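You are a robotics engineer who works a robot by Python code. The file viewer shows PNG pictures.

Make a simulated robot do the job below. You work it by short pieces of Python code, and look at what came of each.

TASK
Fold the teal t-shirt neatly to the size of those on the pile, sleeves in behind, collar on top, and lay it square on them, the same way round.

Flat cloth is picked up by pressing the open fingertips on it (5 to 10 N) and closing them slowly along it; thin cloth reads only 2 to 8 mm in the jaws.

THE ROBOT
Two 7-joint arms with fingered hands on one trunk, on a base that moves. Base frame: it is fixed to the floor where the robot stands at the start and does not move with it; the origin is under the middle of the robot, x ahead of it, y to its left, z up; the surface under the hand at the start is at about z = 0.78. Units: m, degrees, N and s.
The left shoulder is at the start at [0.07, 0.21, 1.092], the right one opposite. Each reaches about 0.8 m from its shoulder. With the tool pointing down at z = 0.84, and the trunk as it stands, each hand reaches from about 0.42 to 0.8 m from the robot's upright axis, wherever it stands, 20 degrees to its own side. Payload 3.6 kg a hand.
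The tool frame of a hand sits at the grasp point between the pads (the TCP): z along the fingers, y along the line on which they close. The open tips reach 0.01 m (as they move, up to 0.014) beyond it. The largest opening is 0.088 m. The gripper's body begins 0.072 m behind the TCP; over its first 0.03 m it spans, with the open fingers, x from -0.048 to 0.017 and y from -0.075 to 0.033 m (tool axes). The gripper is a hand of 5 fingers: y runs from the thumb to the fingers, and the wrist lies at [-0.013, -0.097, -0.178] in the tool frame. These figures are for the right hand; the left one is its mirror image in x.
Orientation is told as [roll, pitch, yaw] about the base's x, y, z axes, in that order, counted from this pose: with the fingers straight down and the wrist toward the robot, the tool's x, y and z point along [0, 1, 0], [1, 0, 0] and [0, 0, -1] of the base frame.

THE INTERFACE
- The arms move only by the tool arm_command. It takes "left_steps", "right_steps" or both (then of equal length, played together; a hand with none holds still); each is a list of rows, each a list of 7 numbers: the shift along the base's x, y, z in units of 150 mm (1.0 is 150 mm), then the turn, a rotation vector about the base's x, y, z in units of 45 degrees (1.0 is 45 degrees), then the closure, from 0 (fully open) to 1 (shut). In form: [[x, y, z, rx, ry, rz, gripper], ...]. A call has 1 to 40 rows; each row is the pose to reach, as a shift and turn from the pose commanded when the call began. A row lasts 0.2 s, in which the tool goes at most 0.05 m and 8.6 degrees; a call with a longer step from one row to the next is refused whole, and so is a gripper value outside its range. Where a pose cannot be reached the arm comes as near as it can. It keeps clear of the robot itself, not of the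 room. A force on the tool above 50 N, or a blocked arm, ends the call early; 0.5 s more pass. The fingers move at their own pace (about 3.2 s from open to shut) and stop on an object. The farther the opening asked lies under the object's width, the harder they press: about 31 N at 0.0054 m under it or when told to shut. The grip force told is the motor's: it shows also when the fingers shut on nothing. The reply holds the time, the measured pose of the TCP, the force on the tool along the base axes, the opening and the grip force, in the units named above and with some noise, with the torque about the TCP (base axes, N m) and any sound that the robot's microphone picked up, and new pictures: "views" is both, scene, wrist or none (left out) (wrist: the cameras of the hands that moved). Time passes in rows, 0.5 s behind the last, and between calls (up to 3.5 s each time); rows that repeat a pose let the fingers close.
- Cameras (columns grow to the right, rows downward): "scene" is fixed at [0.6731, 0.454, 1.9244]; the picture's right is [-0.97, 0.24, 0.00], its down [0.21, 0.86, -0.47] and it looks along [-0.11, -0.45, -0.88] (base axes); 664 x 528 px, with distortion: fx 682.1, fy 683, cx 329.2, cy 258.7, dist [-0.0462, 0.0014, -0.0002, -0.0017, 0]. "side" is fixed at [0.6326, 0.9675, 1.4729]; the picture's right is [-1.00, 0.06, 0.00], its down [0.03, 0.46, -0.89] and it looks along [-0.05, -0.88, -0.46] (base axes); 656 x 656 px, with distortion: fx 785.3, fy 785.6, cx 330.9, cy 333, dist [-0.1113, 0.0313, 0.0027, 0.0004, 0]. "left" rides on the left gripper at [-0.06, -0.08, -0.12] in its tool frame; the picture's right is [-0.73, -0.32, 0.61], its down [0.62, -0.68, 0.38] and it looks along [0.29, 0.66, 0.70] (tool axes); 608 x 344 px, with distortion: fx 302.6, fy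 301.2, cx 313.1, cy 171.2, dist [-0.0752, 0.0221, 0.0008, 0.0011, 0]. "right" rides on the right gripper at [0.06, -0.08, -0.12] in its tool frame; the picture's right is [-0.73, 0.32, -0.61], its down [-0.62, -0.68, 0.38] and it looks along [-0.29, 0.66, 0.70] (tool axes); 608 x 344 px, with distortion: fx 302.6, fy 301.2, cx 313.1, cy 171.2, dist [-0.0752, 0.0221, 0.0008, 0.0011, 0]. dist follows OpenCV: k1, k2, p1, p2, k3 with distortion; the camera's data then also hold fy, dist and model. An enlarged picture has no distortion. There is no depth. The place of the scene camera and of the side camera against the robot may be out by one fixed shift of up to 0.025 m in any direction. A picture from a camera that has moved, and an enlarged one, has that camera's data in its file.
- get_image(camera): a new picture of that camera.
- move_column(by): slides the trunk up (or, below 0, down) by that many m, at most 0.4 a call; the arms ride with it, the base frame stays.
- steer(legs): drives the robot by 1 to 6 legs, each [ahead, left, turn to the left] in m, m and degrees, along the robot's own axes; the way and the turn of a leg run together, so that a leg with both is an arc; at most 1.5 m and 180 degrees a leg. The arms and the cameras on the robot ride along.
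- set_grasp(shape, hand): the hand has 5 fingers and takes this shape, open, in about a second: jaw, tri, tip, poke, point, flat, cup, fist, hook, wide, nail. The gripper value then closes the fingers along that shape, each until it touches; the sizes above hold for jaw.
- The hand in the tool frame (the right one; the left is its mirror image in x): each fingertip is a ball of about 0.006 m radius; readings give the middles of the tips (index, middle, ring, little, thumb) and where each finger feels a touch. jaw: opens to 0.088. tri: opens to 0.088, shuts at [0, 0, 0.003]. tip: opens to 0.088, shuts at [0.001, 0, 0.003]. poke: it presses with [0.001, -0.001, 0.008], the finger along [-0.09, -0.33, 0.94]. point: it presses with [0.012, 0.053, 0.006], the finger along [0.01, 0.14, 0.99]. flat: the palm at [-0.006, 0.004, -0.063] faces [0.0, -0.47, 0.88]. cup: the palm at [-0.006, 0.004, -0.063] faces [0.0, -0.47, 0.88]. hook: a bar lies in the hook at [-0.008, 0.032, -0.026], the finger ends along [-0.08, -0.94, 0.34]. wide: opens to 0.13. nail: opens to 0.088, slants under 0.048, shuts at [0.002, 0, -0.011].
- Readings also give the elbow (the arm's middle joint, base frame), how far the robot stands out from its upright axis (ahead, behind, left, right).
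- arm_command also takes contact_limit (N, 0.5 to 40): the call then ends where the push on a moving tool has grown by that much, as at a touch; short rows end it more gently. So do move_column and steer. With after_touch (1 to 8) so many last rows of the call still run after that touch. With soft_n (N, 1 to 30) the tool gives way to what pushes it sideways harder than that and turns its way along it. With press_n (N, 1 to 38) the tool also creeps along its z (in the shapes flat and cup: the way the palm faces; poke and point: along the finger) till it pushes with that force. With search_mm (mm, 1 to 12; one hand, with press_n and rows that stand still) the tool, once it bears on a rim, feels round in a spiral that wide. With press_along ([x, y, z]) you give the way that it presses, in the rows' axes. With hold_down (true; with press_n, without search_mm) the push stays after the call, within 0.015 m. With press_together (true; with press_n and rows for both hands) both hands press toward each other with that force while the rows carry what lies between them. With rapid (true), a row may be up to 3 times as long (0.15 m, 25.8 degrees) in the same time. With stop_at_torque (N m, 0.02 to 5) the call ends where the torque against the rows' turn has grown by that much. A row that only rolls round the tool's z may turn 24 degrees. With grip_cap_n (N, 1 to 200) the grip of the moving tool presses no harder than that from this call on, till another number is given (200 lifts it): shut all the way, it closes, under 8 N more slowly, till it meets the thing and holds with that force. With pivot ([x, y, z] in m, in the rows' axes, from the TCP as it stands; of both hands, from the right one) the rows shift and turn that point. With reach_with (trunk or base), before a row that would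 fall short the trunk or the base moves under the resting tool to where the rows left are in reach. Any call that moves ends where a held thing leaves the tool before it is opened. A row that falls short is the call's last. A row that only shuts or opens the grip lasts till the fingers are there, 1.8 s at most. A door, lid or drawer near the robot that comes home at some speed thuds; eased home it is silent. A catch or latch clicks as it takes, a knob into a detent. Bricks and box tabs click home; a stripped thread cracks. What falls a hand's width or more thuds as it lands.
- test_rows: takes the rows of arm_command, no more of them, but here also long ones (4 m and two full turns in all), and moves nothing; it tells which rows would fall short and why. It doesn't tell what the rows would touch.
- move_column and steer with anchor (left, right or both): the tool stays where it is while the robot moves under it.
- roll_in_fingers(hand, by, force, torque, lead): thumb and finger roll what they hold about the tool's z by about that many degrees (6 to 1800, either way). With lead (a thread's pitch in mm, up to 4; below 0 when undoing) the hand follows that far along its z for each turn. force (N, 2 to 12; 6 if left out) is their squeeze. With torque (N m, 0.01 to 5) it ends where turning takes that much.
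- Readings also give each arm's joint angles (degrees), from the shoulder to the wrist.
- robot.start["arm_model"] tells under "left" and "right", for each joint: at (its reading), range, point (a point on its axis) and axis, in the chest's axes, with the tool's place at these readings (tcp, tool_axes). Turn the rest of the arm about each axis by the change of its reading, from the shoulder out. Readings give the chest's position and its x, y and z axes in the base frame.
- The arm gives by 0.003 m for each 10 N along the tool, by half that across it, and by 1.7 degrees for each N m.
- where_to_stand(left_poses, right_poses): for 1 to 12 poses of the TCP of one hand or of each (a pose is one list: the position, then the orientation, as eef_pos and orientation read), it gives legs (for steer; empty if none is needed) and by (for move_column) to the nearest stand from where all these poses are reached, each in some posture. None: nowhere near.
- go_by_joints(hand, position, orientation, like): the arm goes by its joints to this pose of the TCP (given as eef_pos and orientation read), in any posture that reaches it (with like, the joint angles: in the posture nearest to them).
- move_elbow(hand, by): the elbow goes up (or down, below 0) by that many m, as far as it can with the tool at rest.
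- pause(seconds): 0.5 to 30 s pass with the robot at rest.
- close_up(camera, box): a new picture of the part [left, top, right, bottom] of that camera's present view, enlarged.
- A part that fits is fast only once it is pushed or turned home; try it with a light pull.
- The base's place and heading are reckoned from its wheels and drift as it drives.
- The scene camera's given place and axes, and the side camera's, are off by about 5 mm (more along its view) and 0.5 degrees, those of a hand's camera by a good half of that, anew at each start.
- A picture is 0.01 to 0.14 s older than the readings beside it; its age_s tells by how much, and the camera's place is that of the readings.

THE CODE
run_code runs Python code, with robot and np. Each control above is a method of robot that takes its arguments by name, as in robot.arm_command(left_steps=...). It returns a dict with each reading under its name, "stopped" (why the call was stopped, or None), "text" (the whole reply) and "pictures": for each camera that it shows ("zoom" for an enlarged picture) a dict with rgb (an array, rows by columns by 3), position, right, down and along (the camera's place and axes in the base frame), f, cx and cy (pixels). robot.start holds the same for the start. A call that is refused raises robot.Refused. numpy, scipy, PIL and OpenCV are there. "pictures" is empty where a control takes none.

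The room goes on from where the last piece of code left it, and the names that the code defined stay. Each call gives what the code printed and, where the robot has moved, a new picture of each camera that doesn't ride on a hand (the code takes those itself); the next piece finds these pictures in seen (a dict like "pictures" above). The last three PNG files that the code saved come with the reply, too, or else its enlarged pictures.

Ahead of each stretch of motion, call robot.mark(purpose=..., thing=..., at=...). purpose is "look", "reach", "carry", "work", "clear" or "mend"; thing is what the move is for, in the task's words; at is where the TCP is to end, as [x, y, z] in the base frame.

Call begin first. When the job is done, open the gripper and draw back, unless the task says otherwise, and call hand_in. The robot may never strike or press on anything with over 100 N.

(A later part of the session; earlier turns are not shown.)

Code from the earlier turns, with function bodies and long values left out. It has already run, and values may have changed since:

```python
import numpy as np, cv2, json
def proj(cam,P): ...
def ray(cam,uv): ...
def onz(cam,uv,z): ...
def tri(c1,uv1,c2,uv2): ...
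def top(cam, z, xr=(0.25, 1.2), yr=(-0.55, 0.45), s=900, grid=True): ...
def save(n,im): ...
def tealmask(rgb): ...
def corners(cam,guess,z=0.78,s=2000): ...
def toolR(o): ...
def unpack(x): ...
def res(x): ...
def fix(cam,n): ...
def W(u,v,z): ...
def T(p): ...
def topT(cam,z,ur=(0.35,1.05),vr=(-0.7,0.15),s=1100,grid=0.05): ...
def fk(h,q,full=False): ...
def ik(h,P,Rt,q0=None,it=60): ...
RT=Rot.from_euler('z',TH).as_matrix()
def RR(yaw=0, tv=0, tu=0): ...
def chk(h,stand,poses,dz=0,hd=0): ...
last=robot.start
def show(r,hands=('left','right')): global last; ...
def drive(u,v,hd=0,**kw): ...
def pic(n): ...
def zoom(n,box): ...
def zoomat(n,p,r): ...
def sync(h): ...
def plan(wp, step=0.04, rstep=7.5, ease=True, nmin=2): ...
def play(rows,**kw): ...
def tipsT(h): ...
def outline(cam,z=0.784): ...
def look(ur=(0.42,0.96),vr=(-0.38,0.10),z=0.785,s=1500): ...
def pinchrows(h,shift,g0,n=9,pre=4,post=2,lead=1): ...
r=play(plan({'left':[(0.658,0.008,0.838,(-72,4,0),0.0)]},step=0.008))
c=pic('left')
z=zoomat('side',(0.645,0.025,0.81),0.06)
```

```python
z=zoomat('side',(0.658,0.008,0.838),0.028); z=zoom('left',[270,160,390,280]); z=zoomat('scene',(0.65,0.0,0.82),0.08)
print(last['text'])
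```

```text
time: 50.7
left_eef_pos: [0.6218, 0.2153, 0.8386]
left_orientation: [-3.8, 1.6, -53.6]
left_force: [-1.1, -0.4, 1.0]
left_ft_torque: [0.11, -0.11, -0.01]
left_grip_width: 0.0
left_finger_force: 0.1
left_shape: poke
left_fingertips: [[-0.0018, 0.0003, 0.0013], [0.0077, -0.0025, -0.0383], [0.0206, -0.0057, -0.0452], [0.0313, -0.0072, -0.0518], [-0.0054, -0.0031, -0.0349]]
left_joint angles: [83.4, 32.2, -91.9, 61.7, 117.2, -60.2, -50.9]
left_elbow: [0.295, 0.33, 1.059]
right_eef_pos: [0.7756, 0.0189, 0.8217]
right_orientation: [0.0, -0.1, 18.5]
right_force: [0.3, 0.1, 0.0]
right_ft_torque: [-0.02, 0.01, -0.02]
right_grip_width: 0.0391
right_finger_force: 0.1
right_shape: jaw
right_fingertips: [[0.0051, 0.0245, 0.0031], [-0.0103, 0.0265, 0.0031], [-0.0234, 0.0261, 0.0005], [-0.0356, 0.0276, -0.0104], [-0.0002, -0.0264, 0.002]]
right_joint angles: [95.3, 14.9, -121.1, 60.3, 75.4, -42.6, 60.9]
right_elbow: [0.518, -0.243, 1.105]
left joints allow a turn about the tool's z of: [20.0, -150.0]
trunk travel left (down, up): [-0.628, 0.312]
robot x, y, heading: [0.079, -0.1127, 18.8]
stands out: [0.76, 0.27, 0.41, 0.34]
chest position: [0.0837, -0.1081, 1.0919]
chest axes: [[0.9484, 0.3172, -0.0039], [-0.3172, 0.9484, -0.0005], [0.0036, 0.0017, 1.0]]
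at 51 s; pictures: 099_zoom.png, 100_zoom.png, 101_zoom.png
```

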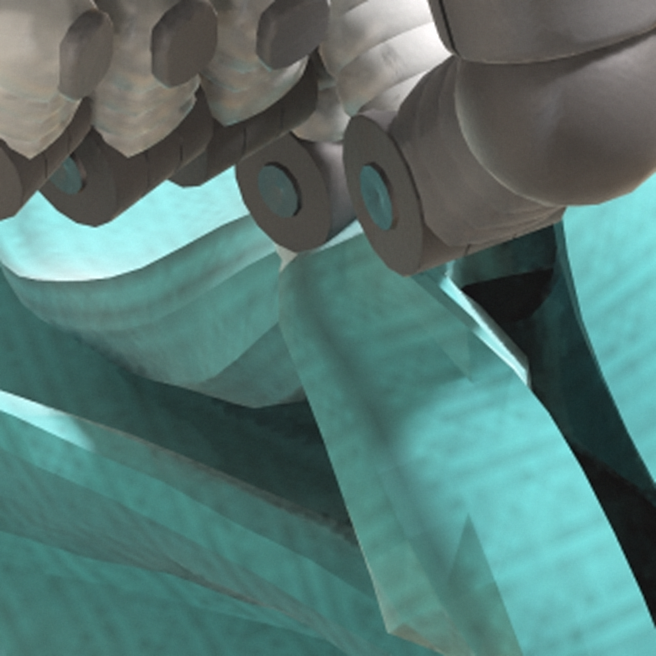

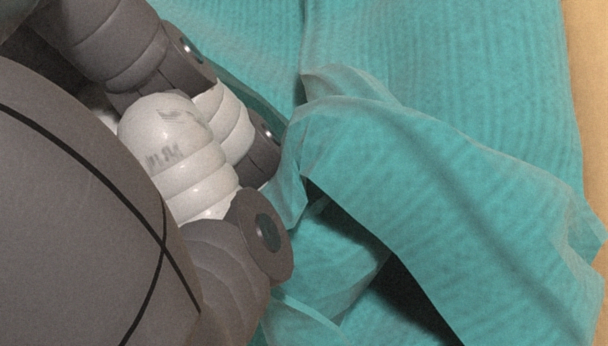

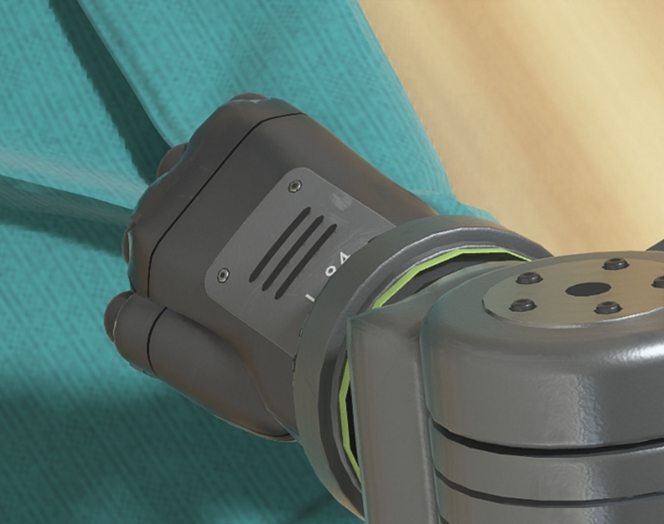

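```python
robot.mark(purpose='mend',thing='hem corner caught on the left index',at=W(0.655,0.028,0.803).tolist())
rows=plan({'left':[(0.657,0.018,0.82,(-76,0,-15),0.0),(0.655,0.028,0.803,(-80,0,-30),0.0)],
           'right':[(0.70,-0.15,0.865,(10,0,0),0.6),(0.635,-0.03,0.845,(20,0,0),0.65)]},step=0.02)
t=robot.test_rows(**rows)['text']; print(t)
if t.startswith('every row'):
    r=play(rows)
    c=pic('left'); d=pic('right'); save('r.png',np.vstack([c['rgb'],d['rgb']])); z=zoomat('side',(0.645,0.01,0.81),0.08); save('s.png',z['rgb'])
    a,b=look()
```

```text
every row is in reach
left fingertips at the last pose, as now bent (base frame): [[0.611, 0.231, 0.802], [0.612, 0.257, 0.835], [0.621, 0.269, 0.839], [0.629, 0.278, 0.842], [0.601, 0.249, 0.833]]
right fingertips at the last pose, as now bent (base frame): [[0.628, 0.191, 0.842], [0.638, 0.18, 0.842], [0.646, 0.17, 0.845], [0.655, 0.161, 0.855], [0.59, 0.155, 0.843]]
t 54.5 stopped None base [0.079, -0.1127, 18.8] chest [0.0832, -0.1075, 1.0922]
left uvz [0.6545 0.0272 0.8032] ori [-80.    0.1 -29.7] F [-1.4 -0.9  2.2] w 0.0 gf 0.1 q [65.0, 31.6, -72.1, 42.6, 141.6, -70.5, -90.3]
right uvz [ 0.6342 -0.0296  0.8447] ori [19.9 -0.3  0.1] F [ 0.4 -0.8 -0.7] w 0.033 gf 0.0 q [99.9, 0.6, -117.9, 74.9, 69.4, -46.5, 70.4]
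at 54 s; pictures: scene, side, r.png, s.png, top.png
```

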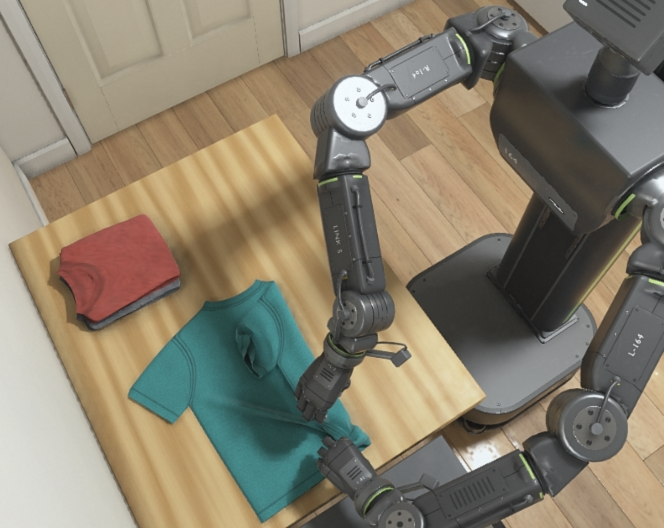

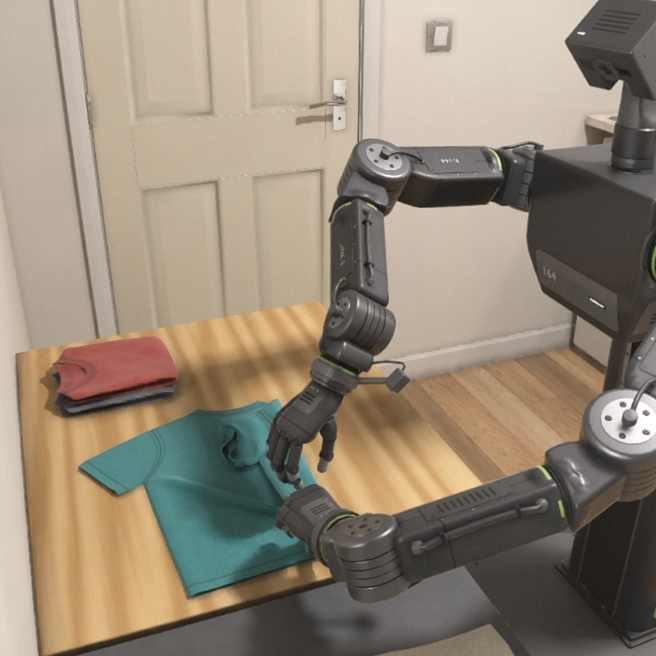

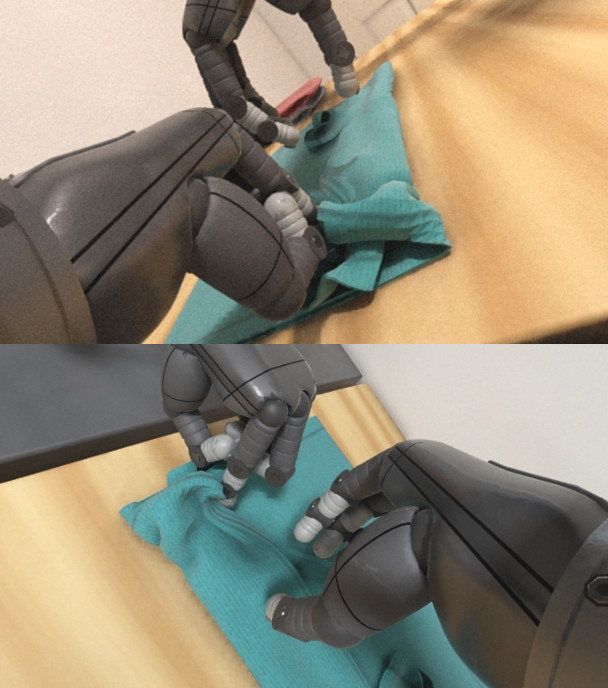

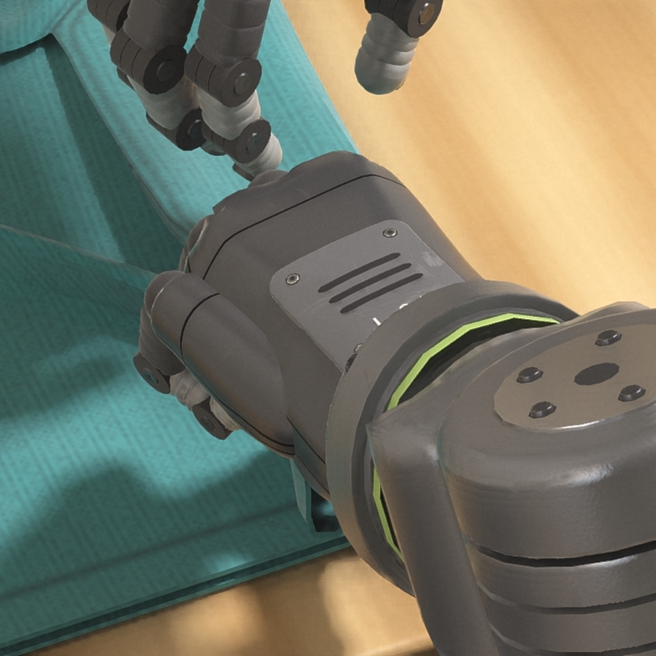

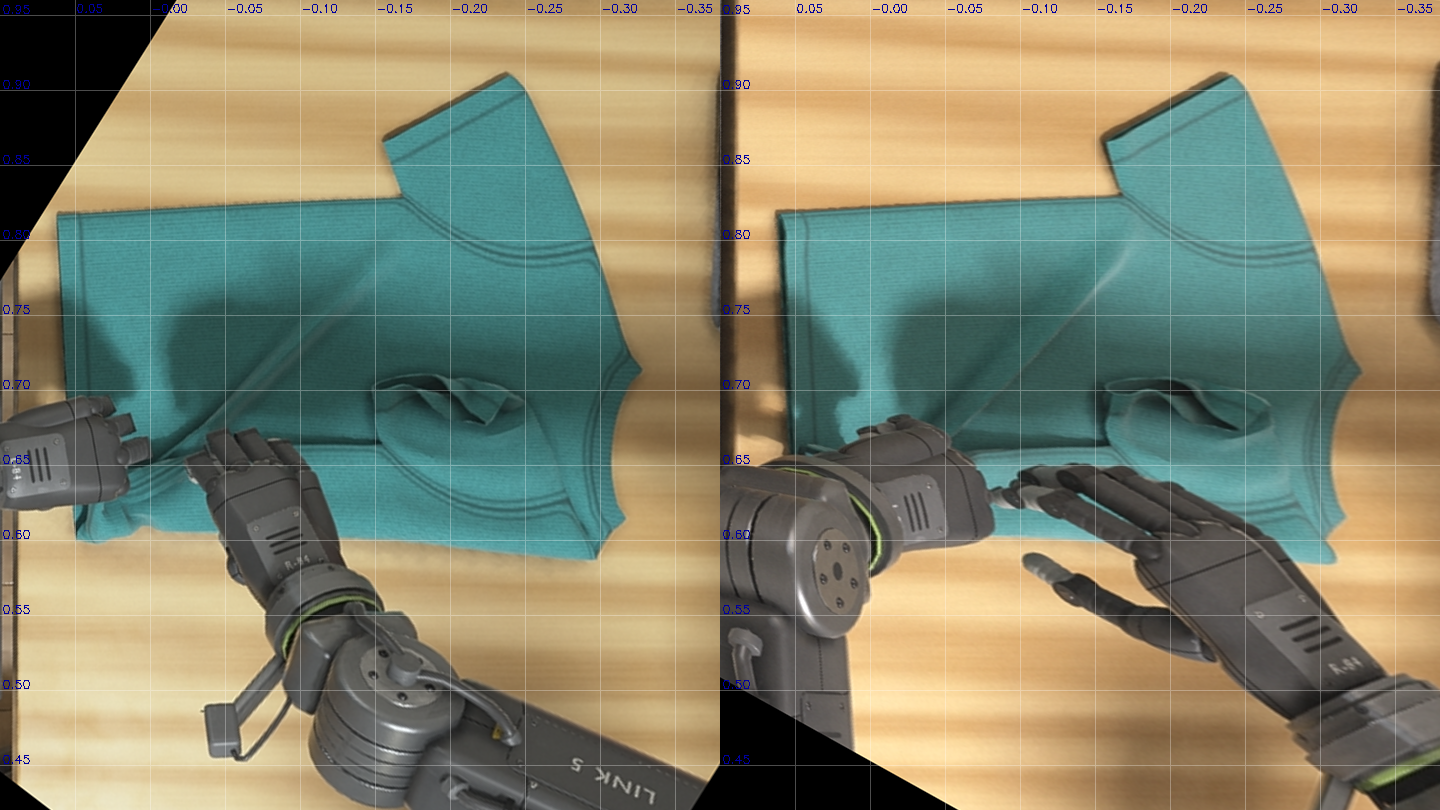

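```python
z=zoom('right',[140,90,300,220]); save('r.png',cv2.resize(z['rgb'],None,fx=1.6,fy=1.6)); z2=zoom('left',[280,160,460,320]); save('s.png',cv2.resize(z2['rgb'],None,fx=1.6,fy=1.6))
save('t.png',topT(pic('right'),0.795,(0.56,0.72),(-0.08,0.09),4000,0.02)); print(tipsT('left').round(3),tipsT('right').round(3))
```

```text
[[0.653 0.026 0.802]
 [0.662 0.05  0.835]
 [0.674 0.058 0.838]
 [0.684 0.064 0.842]
 [0.649 0.046 0.832]] [[ 0.654 -0.017  0.842]
 [ 0.658 -0.032  0.842]
 [ 0.662 -0.044  0.845]
 [ 0.669 -0.055  0.855]
 [ 0.614 -0.037  0.842]]
at 54 s; pictures: r.png, s.png, t.png
```

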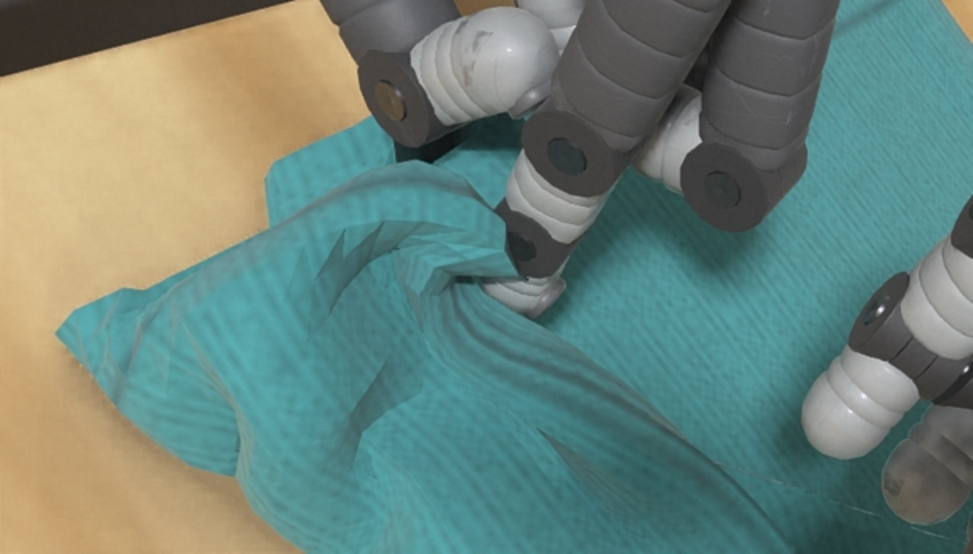

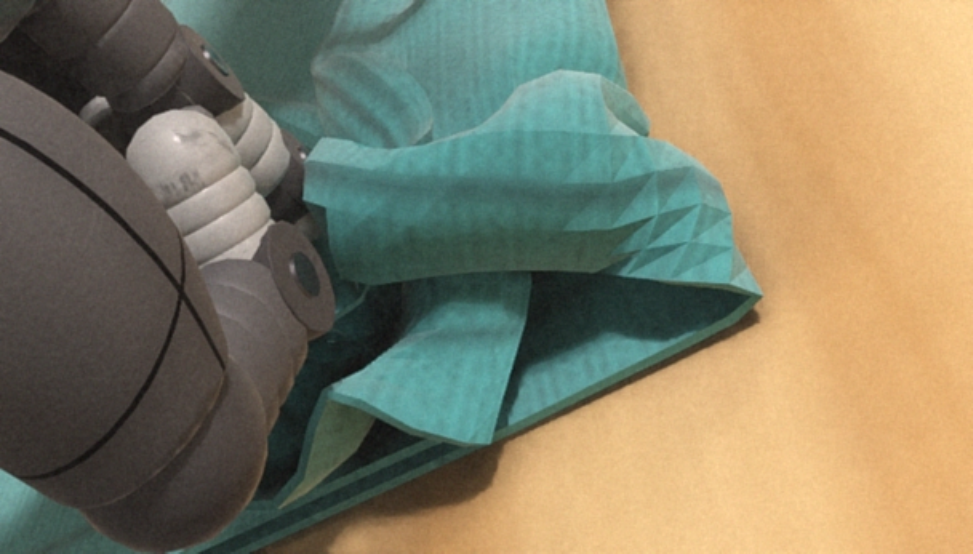

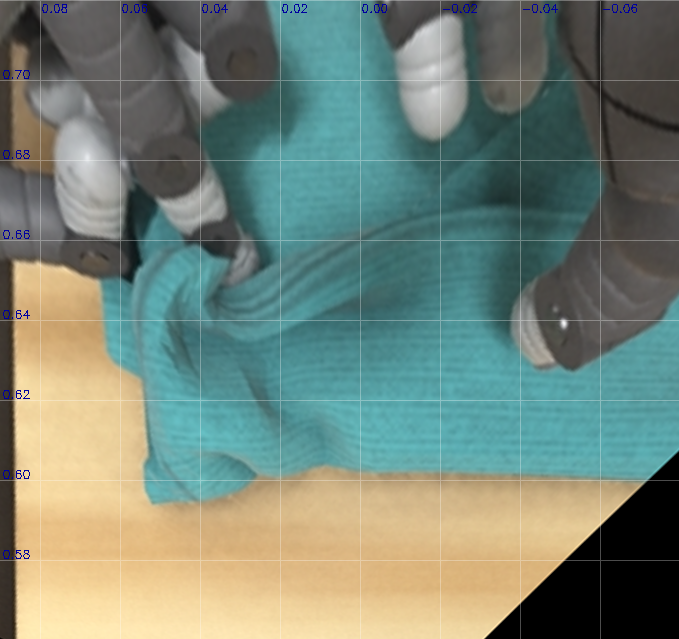

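```python
robot.mark(purpose='mend',thing='hold the flap down beside the caught finger',at=W(0.635,-0.013,0.794).tolist())
r=play(plan({'right':[(0.635,-0.015,0.815,(20,0,0),0.72),(0.635,-0.013,0.797,(20,0,0),0.72)]},step=0.012))
r=play({'right_steps':[[0,0,0,0,0,0,0.72]]*5},press_n=12,hold_down=True)
z=zoom('right',[120,90,380,300]); save('r0.png',cv2.resize(z['rgb'],None,fx=1.4,fy=1.4))
robot.mark(purpose='mend',thing='strip the left index out of the hem corner',at=W(0.655,0.043,0.843).tolist())
r=play(plan({'left':[(0.655,0.043,0.838,(-80,0,-30),0.0)]},step=0.004,ease=False),contact_limit=10)
print(r['left_fingertips'],r['right_force'])
z=zoom('right',[120,60,380,270]); save('r.png',cv2.resize(z['rgb'],None,fx=1.4,fy=1.4)); c=pic('left'); save('s.png',cv2.resize(c['rgb'],None,fx=1.6,fy=1.6))
```

```text
t 56.0 stopped None base [0.079, -0.1127, 18.8] chest [0.083, -0.1076, 1.092]
right uvz [ 0.6344 -0.0126  0.7971] ori [20.  -0.1 -0.1] F [ 0.5 -0.4  1.1] w 0.0235 gf 0.1 q [88.6, -1.6, -111.3, 67.8, 60.2, -49.5, 67.9]
t 57.6 stopped None base [0.079, -0.1126, 18.8] chest [0.0815, -0.1082, 1.092]
right uvz [ 0.6344 -0.0119  0.7936] ori [19.9 -0.6  0.2] F [ 0.6  0.2 13. ] w 0.0252 gf 0.1 q [87.9, -1.8, -111.4, 67.4, 59.0, -49.0, 68.6]
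t 60.5 stopped stopped in row 10 (left hand): the force on the tool changed by as much as was asked; the commanded pose now lies on the row's line, as far along as the tool got base [0.079, -0.1126, 18.8] chest [0.0824, -0.1079, 1.092]
left uvz [0.6539 0.0391 0.8327] ori [-80.    0.1 -29.7] F [-0.3 -4.6 -5.5] w 0.0 gf 0.0 q [66.8, 34.7, -70.8, 46.6, 140.5, -71.3, -86.6]
[[-0.0021, -0.001, 0.0021], [0.0077, -0.0025, -0.0383], [0.0206, -0.0057, -0.0452], [0.0313, -0.0072, -0.0518], [-0.0054, -0.0031, -0.0349]] [-1.3, 4.2, 11.2]
at 60 s; pictures: scene, side, r0.png, r.png, s.png
```

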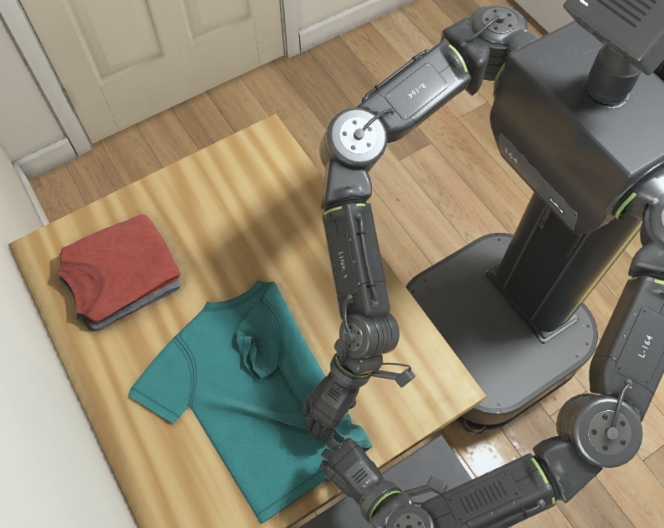

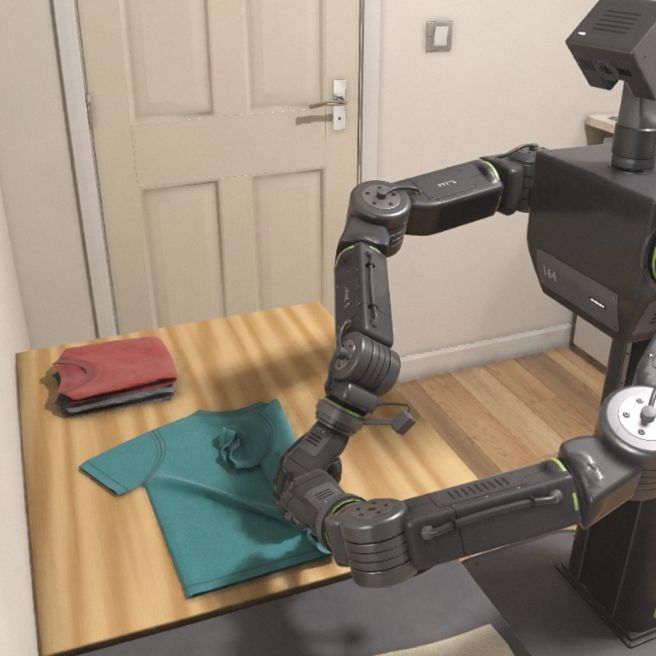

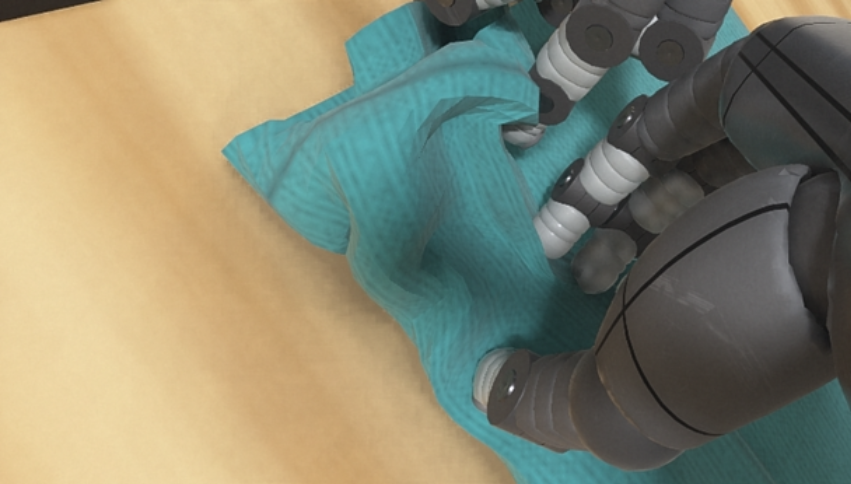

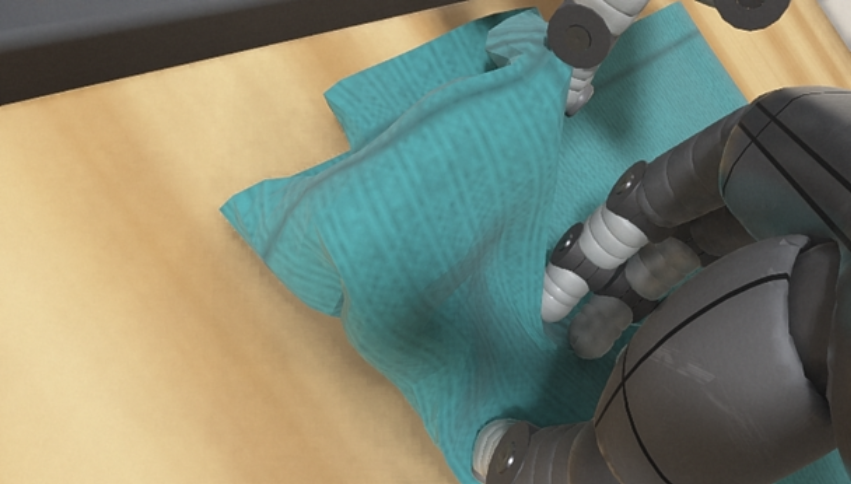

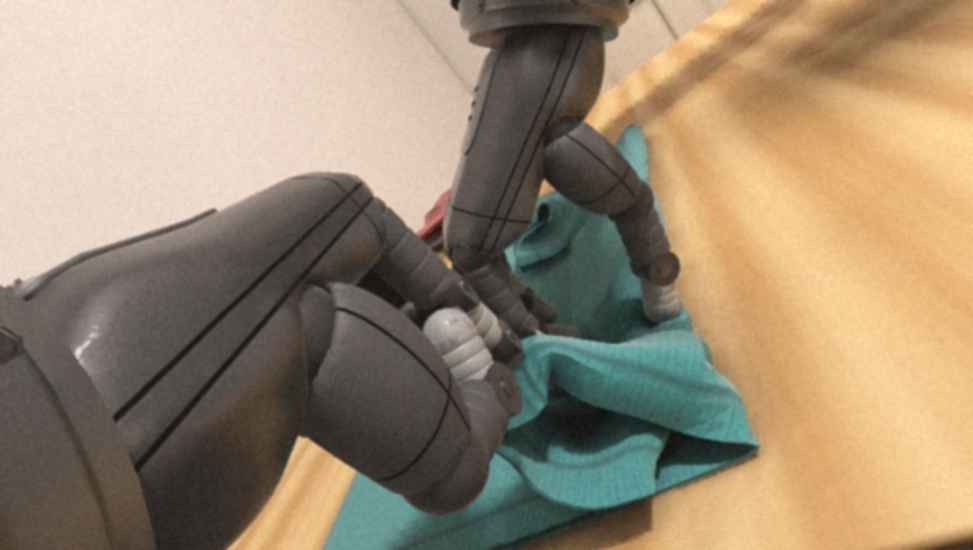

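```python
z=zoom('right',[255,55,325,125]); save('r.png',cv2.resize(z['rgb'],None,fx=1.5,fy=1.5)); z2=zoom('left',[300,180,380,270]); save('s.png',cv2.resize(z2['rgb'],None,fx=1.5,fy=1.5))
print(last['text']); print(tipsT('left').round(3),tipsT('right').round(3))
```

```text
time: 60.5
left_eef_pos: [0.6081, 0.2436, 0.8327]
left_orientation: [-5.8, -29.2, -60.1]
left_force: [1.2, -4.4, -5.5]
left_ft_torque: [-0.02, -0.06, 0.09]
left_grip_width: 0.0
left_finger_force: 0.0
left_shape: poke
left_fingertips: [[-0.0021, -0.001, 0.0021], [0.0077, -0.0025, -0.0383], [0.0206, -0.0057, -0.0452], [0.0313, -0.0072, -0.0518], [-0.0054, -0.0031, -0.0349]]
left_joint angles: [66.8, 34.7, -70.8, 46.6, 140.5, -71.3, -86.6]
left_elbow: [0.268, 0.335, 0.995]
right_eef_pos: [0.6051, 0.1904, 0.7949]
right_orientation: [0.2, -0.7, 38.6]
right_force: [-1.3, 4.2, 11.2]
right_still pressing with: 12
right_ft_torque: [0.25, -0.15, 0.01]
right_grip_width: 0.0258
right_finger_force: 0.1
right_shape: jaw
right_fingertips: [[0.0042, 0.0197, 0.004], [-0.0091, 0.0194, 0.0041], [-0.0233, 0.0194, 0.0002], [-0.0361, 0.0206, -0.0103], [-0.0003, -0.0187, 0.002]]
right_joint angles: [88.0, -1.7, -111.2, 67.7, 59.0, -49.0, 68.5]
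right_elbow: [0.491, -0.156, 1.071]
left joints allow a turn about the tool's z of: [10.0, -60.0]
trunk travel left (down, up): [-0.628, 0.312]
robot x, y, heading: [0.079, -0.1126, 18.8]
stands out: [0.67, 0.27, 0.43, 0.27]
chest position: [0.0824, -0.1079, 1.092]
chest axes: [[0.9483, 0.3173, -0.0029], [-0.3173, 0.9483, -0.001], [0.0024, 0.0019, 1.0]]
stopped in row 10 (left hand): the force on the tool changed by as much as was asked; the commanded pose now lies on the row's line, as far along as the tool got
[[0.652 0.039 0.831]
 [0.661 0.061 0.864]
 [0.673 0.069 0.867]
 [0.684 0.076 0.871]
 [0.648 0.058 0.862]] [[ 0.651  0.     0.791]
 [ 0.656 -0.012  0.791]
 [ 0.661 -0.026  0.795]
 [ 0.666 -0.037  0.805]
 [ 0.617 -0.017  0.793]]
at 60 s; pictures: r.png, s.png
```

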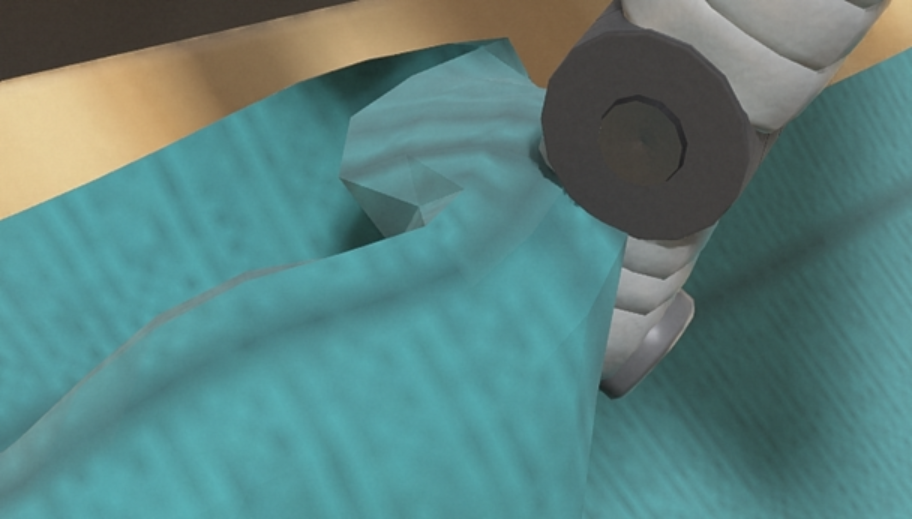

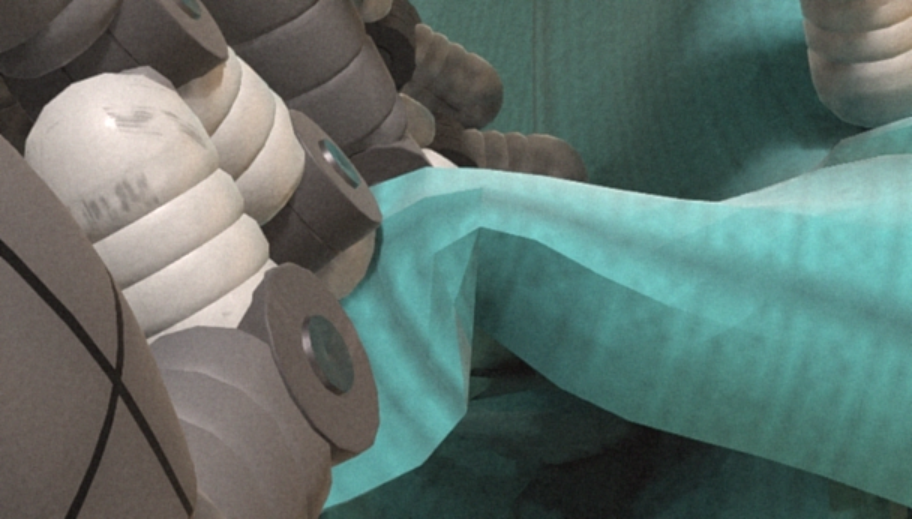

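```python
rows=plan({'left':[(0.654,0.033,0.834,(-80,0,-55),0.0)]},step=0.004,rstep=5)
t=robot.test_rows(**rows)['text']; print(t)
if t.startswith('every row'):
    r=play(rows)
    z=zoom('right',[120,40,380,250]); save('r0.png',cv2.resize(z['rgb'],None,fx=1.4,fy=1.4))
    r=play(plan({'left':[(0.654,0.045,0.854,(-80,0,-55),0.0)]},step=0.004,ease=False),contact_limit=13)
    print(r['left_fingertips'],r['right_force'])
    z=zoom('right',[120,20,380,230]); save('r.png',cv2.resize(z['rgb'],None,fx=1.4,fy=1.4)); c=pic('left'); save('s.png',cv2.resize(c['rgb'],None,fx=1.6,fy=1.6))
```

```text
left hand would fall short: row 5, 6 (row 5: joint 5, 6 at its end (1 is at the shoulder); short by 0.002 m and 7.0 degrees; the last pose is in reach with the trunk moved by -0.1 m; with reach_with the robot looks for a place from which the rows are in reach)
left fingertips at the last pose, as now bent (base frame): [[0.609, 0.238, 0.834], [0.606, 0.274, 0.854], [0.615, 0.287, 0.854], [0.623, 0.297, 0.854], [0.596, 0.266, 0.854]]
at 60 s; pictures: scene, side
```

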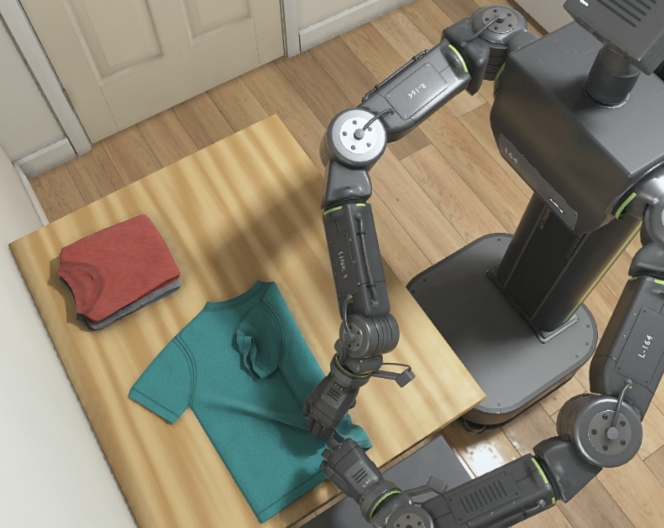

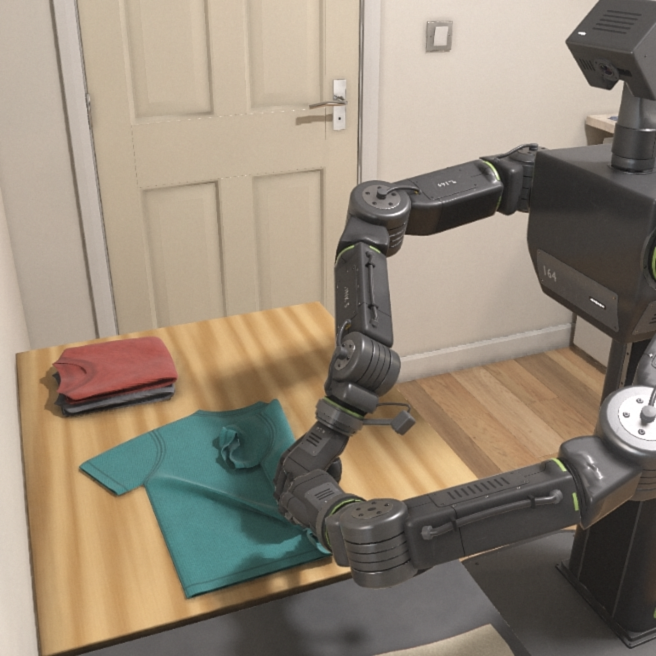

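```python
pull=np.array([0,-0.56,-0.83])
for o in [(-80,0,-30),(-65,0,-52),(-60,-5,-52),(-50,-8,-52),(-45,-10,-50),(-40,-12,-50),(-60,-10,-58)]:
    Rm=RT.T@RR(*o); f=Rm@np.array([0.09,-0.33,0.94])
    rows=plan({'left':[(0.654,0.033,0.834,o,0.0),(0.654,0.047,0.856,o,0.0)]},step=0.004,rstep=5)
    print(o,'mis %.0f'%np.degrees(np.arccos(f@pull/np.linalg.norm(pull))),f.round(2),'cam',(Rm@[-0.06,-0.08,-0.12]+[0.654,0.033,0.834]).round(3),'wrist',(Rm@[0.013,-0.097,-0.178]+[0.654,0.033,0.834]).round(3),robot.test_rows(**rows)['text'][:60])
print(T(pic('right')['position']))
```

```text
(-80, 0, -30) mis 24 [ 0.03 -0.18 -0.98] cam [0.581 0.152 0.904] wrist [0.65  0.207 0.939] every row is in reach
left fingertips at the last pose, as n
(-65, 0, -52) mis 3 [-0.06 -0.53 -0.84] cam [0.566 0.157 0.871] wrist [0.625 0.231 0.87 ] every row is in reach
left fingertips at the last pose, as n
code35:6: RuntimeWarning: invalid value encountered in arccos
  print(o,'mis %.0f'%np.degrees(np.arccos(f@pull/np.linalg.norm(pull))),f.round(2),'cam',(Rm@[-0.06,-0.08,-0.12]+[0.654,0.033,0.834]).round(3),'wrist',(Rm@[0.013,-0.097,-0.178]+[0.654,0.033,0.834]).round(3),robot.test_rows(**rows)['text'][:60])
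(-60, -5, -52) mis nan [-0.   -0.54 -0.84] cam [0.552 0.145 0.872] wrist [0.601 0.226 0.87 ] every row is in reach
left fingertips at the last pose, as n
(-50, -8, -52) mis nan [-0.01 -0.56 -0.83] cam [0.541 0.13  0.881] wrist [0.577 0.217 0.873] every row is in reach
left fingertips at the last pose, as n
(-45, -10, -50) mis nan [-0.   -0.54 -0.84] cam [0.536 0.119 0.888] wrist [0.565 0.209 0.88 ] every row is in reach
left fingertips at the last pose, as n
(-40, -12, -50) mis nan [ 0.   -0.55 -0.83] cam [0.531 0.111 0.892] wrist [0.552 0.202 0.882] every row is in reach
left fingertips at the last pose, as n
(-60, -10, -58) mis 6 [ 0.08 -0.62 -0.78] cam [0.543 0.14  0.855] wrist [0.586 0.224 0.847] every row is in reach
left fingertips at the last pose, as n
[0.53729469 0.01679375 0.9147    ]
at 60 s; pictures: scene, side
```

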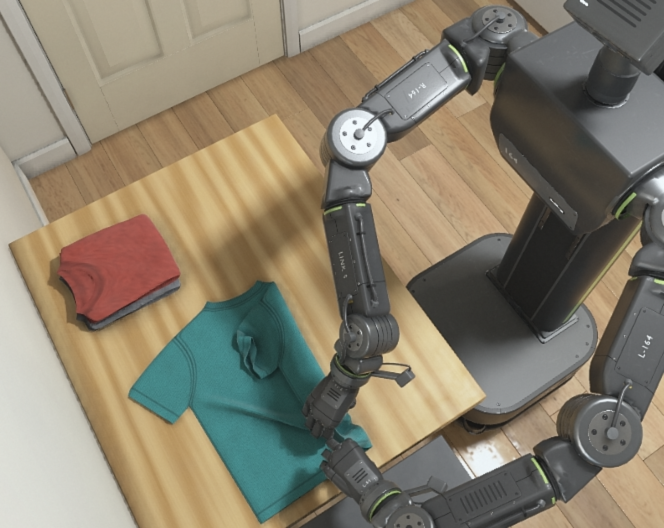

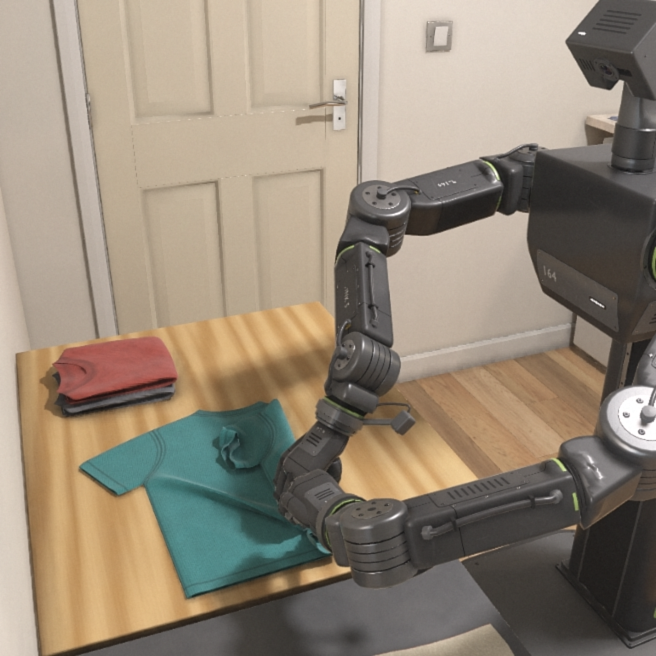

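```python
o=(-60,-5,-54)
r=play(plan({'left':[(0.654,0.033,0.834,o,0.0)]},step=0.004,rstep=5))
z=zoom('right',[120,40,380,250]); save('r0.png',cv2.resize(z['rgb'],None,fx=1.4,fy=1.4))
r=play(plan({'left':[(0.654,0.047,0.856,o,0.0)]},step=0.004,ease=False),contact_limit=13)
print(r['left_fingertips'],r['right_force'])
z=zoom('right',[120,20,380,230]); save('r.png',cv2.resize(z['rgb'],None,fx=1.4,fy=1.4)); c=pic('left'); save('s.png',cv2.resize(c['rgb'],None,fx=1.6,fy=1.6))
```

```text
t 62.5 stopped None base [0.079, -0.1126, 18.8] chest [0.082, -0.1076, 1.0924]
left uvz [0.6537 0.0347 0.8337] ori [-59.7  -4.9 -53.9] F [ 0.7 -2.8 -4. ] w 0.0 gf 0.0 q [45.0, 34.9, -42.7, 55.1, 143.5, -60.9, -76.3]
t 65.5 stopped None base [0.079, -0.1126, 18.8] chest [0.0816, -0.108, 1.0922]
left uvz [0.6548 0.0481 0.8569] ori [-60.   -5.1 -54.1] F [-0.2 -0.9 -0.6] w 0.0 gf 0.0 q [45.1, 36.1, -38.7, 56.8, 140.4, -62.5, -72.5]
[[-0.0011, 0.0024, 0.0027], [0.0077, -0.0025, -0.0383], [0.0206, -0.0057, -0.0452], [0.0313, -0.0072, -0.0518], [-0.0052, -0.0029, -0.035]] [-0.3, 1.9, 11.6]
at 66 s; pictures: scene, side, r0.png, r.png, s.png
```

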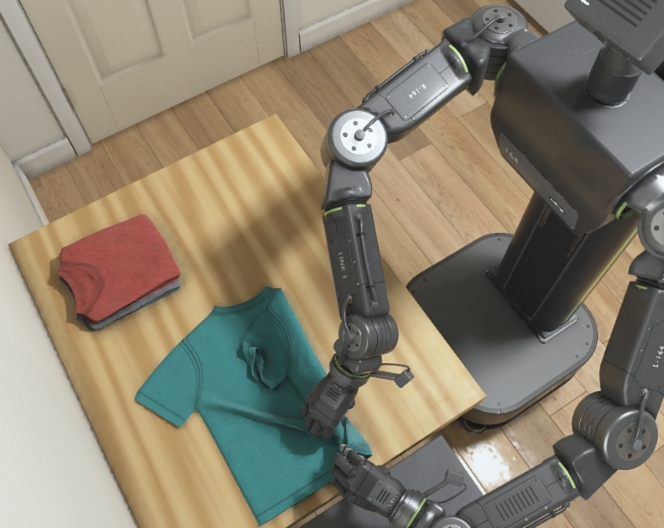

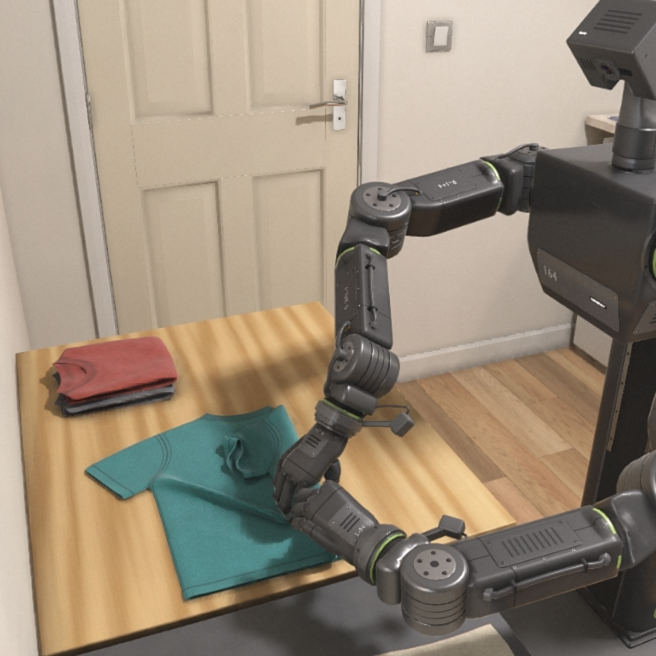

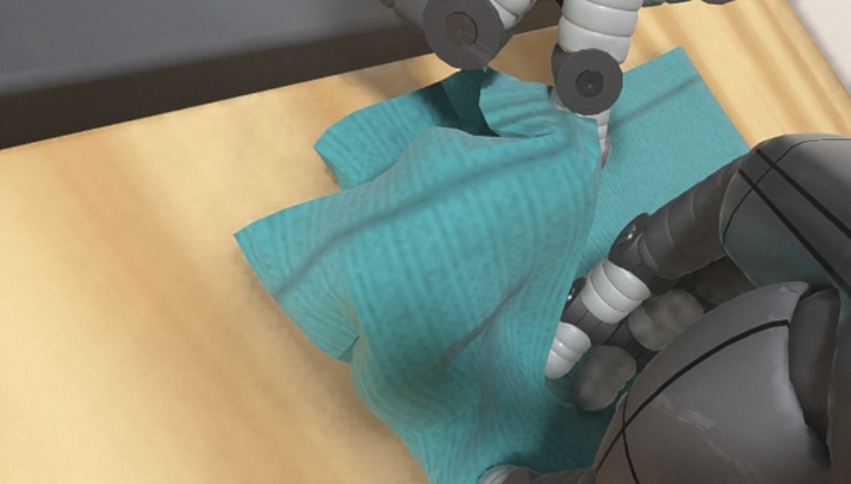

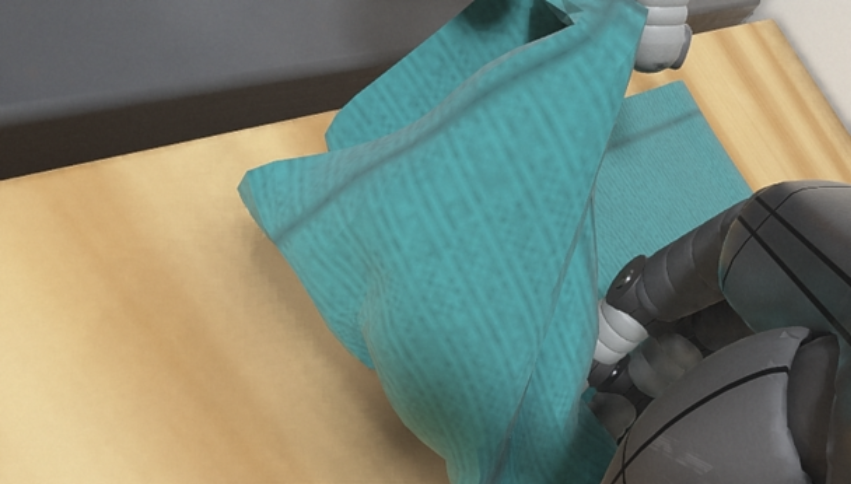

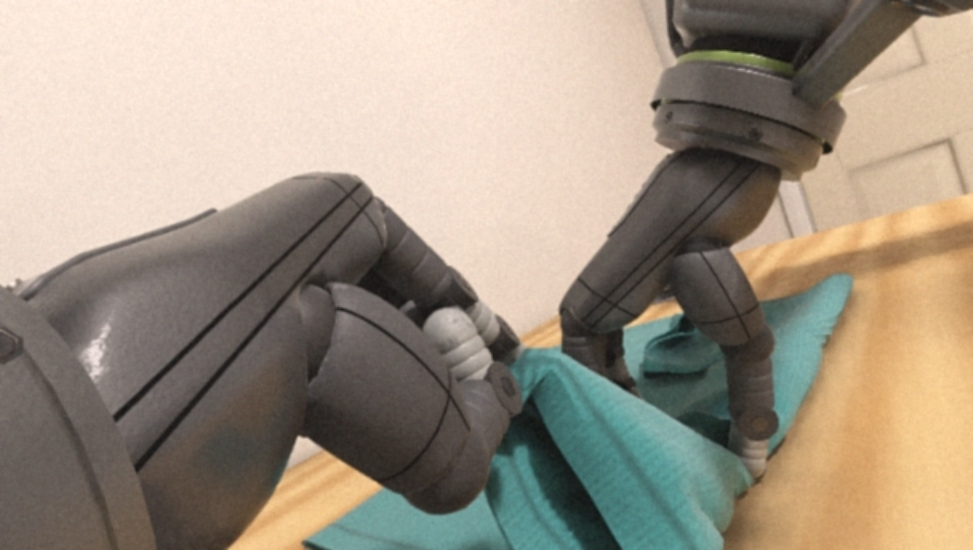

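```python
print(last['text']); print(tipsT('left').round(3),tipsT('right').round(3))
p=proj(pic('right'),W(*tipsT('left')[0])); print(p)
z=zoom('right',[p[0]-55,max(0,p[1]-45),p[0]+45,p[1]+25]); save('r.png',cv2.resize(z['rgb'],None,fx=1.5,fy=1.5)); z2=zoom('left',[295,180,375,270]); save('s.png',cv2.resize(z2['rgb'],None,fx=1.5,fy=1.5))
z=zoomat('scene',(0.654,0.045,0.85),0.06); save('t.png',z['rgb'])
```

```text
time: 65.5
left_eef_pos: [0.6061, 0.2524, 0.8569]
left_orientation: [-31.7, -46.7, -25.0]
left_force: [0.1, -0.9, -0.6]
left_ft_torque: [-0.02, 0.0, 0.02]
left_grip_width: 0.0
left_finger_force: 0.0
left_shape: poke
left_fingertips: [[-0.0011, 0.0024, 0.0027], [0.0077, -0.0025, -0.0383], [0.0206, -0.0057, -0.0452], [0.0313, -0.0072, -0.0518], [-0.0052, -0.0029, -0.035]]
left_joint angles: [45.1, 36.1, -38.7, 56.8, 140.4, -62.5, -72.5]
left_elbow: [0.216, 0.332, 0.926]
right_eef_pos: [0.6063, 0.189, 0.7915]
right_orientation: [0.1, -0.5, 38.3]
right_force: [-0.3, 1.9, 11.6]
right_still pressing with: 12
right_ft_torque: [0.19, -0.16, -0.09]
right_grip_width: 0.0238
right_finger_force: 0.1
right_shape: jaw
right_fingertips: [[0.0048, 0.0195, 0.0027], [-0.0098, 0.0178, 0.0032], [-0.0233, 0.0194, 0.0002], [-0.0361, 0.0206, -0.0103], [0.0014, -0.0189, 0.0024]]
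right_joint angles: [87.5, -1.7, -111.2, 67.1, 58.9, -48.8, 68.2]
right_elbow: [0.491, -0.156, 1.068]
left joints allow a turn about the tool's z of: [20.0, -50.0]
trunk travel left (down, up): [-0.628, 0.312]
robot x, y, heading: [0.079, -0.1126, 18.8]
stands out: [0.66, 0.27, 0.45, 0.27]
chest position: [0.0816, -0.108, 1.0922]
chest axes: [[0.9484, 0.3171, -0.0021], [-0.3171, 0.9484, -0.0012], [0.0016, 0.0018, 1.0]]
[[0.655 0.044 0.857]
 [0.657 0.083 0.875]
 [0.666 0.095 0.872]
 [0.674 0.104 0.871]
 [0.646 0.076 0.877]] [[ 0.652 -0.001  0.789]
 [ 0.655 -0.015  0.788]
 [ 0.661 -0.027  0.791]
 [ 0.667 -0.039  0.802]
 [ 0.617 -0.017  0.789]]
[349.06889861  42.99218161]
at 66 s; pictures: r.png, s.png, t.png
```

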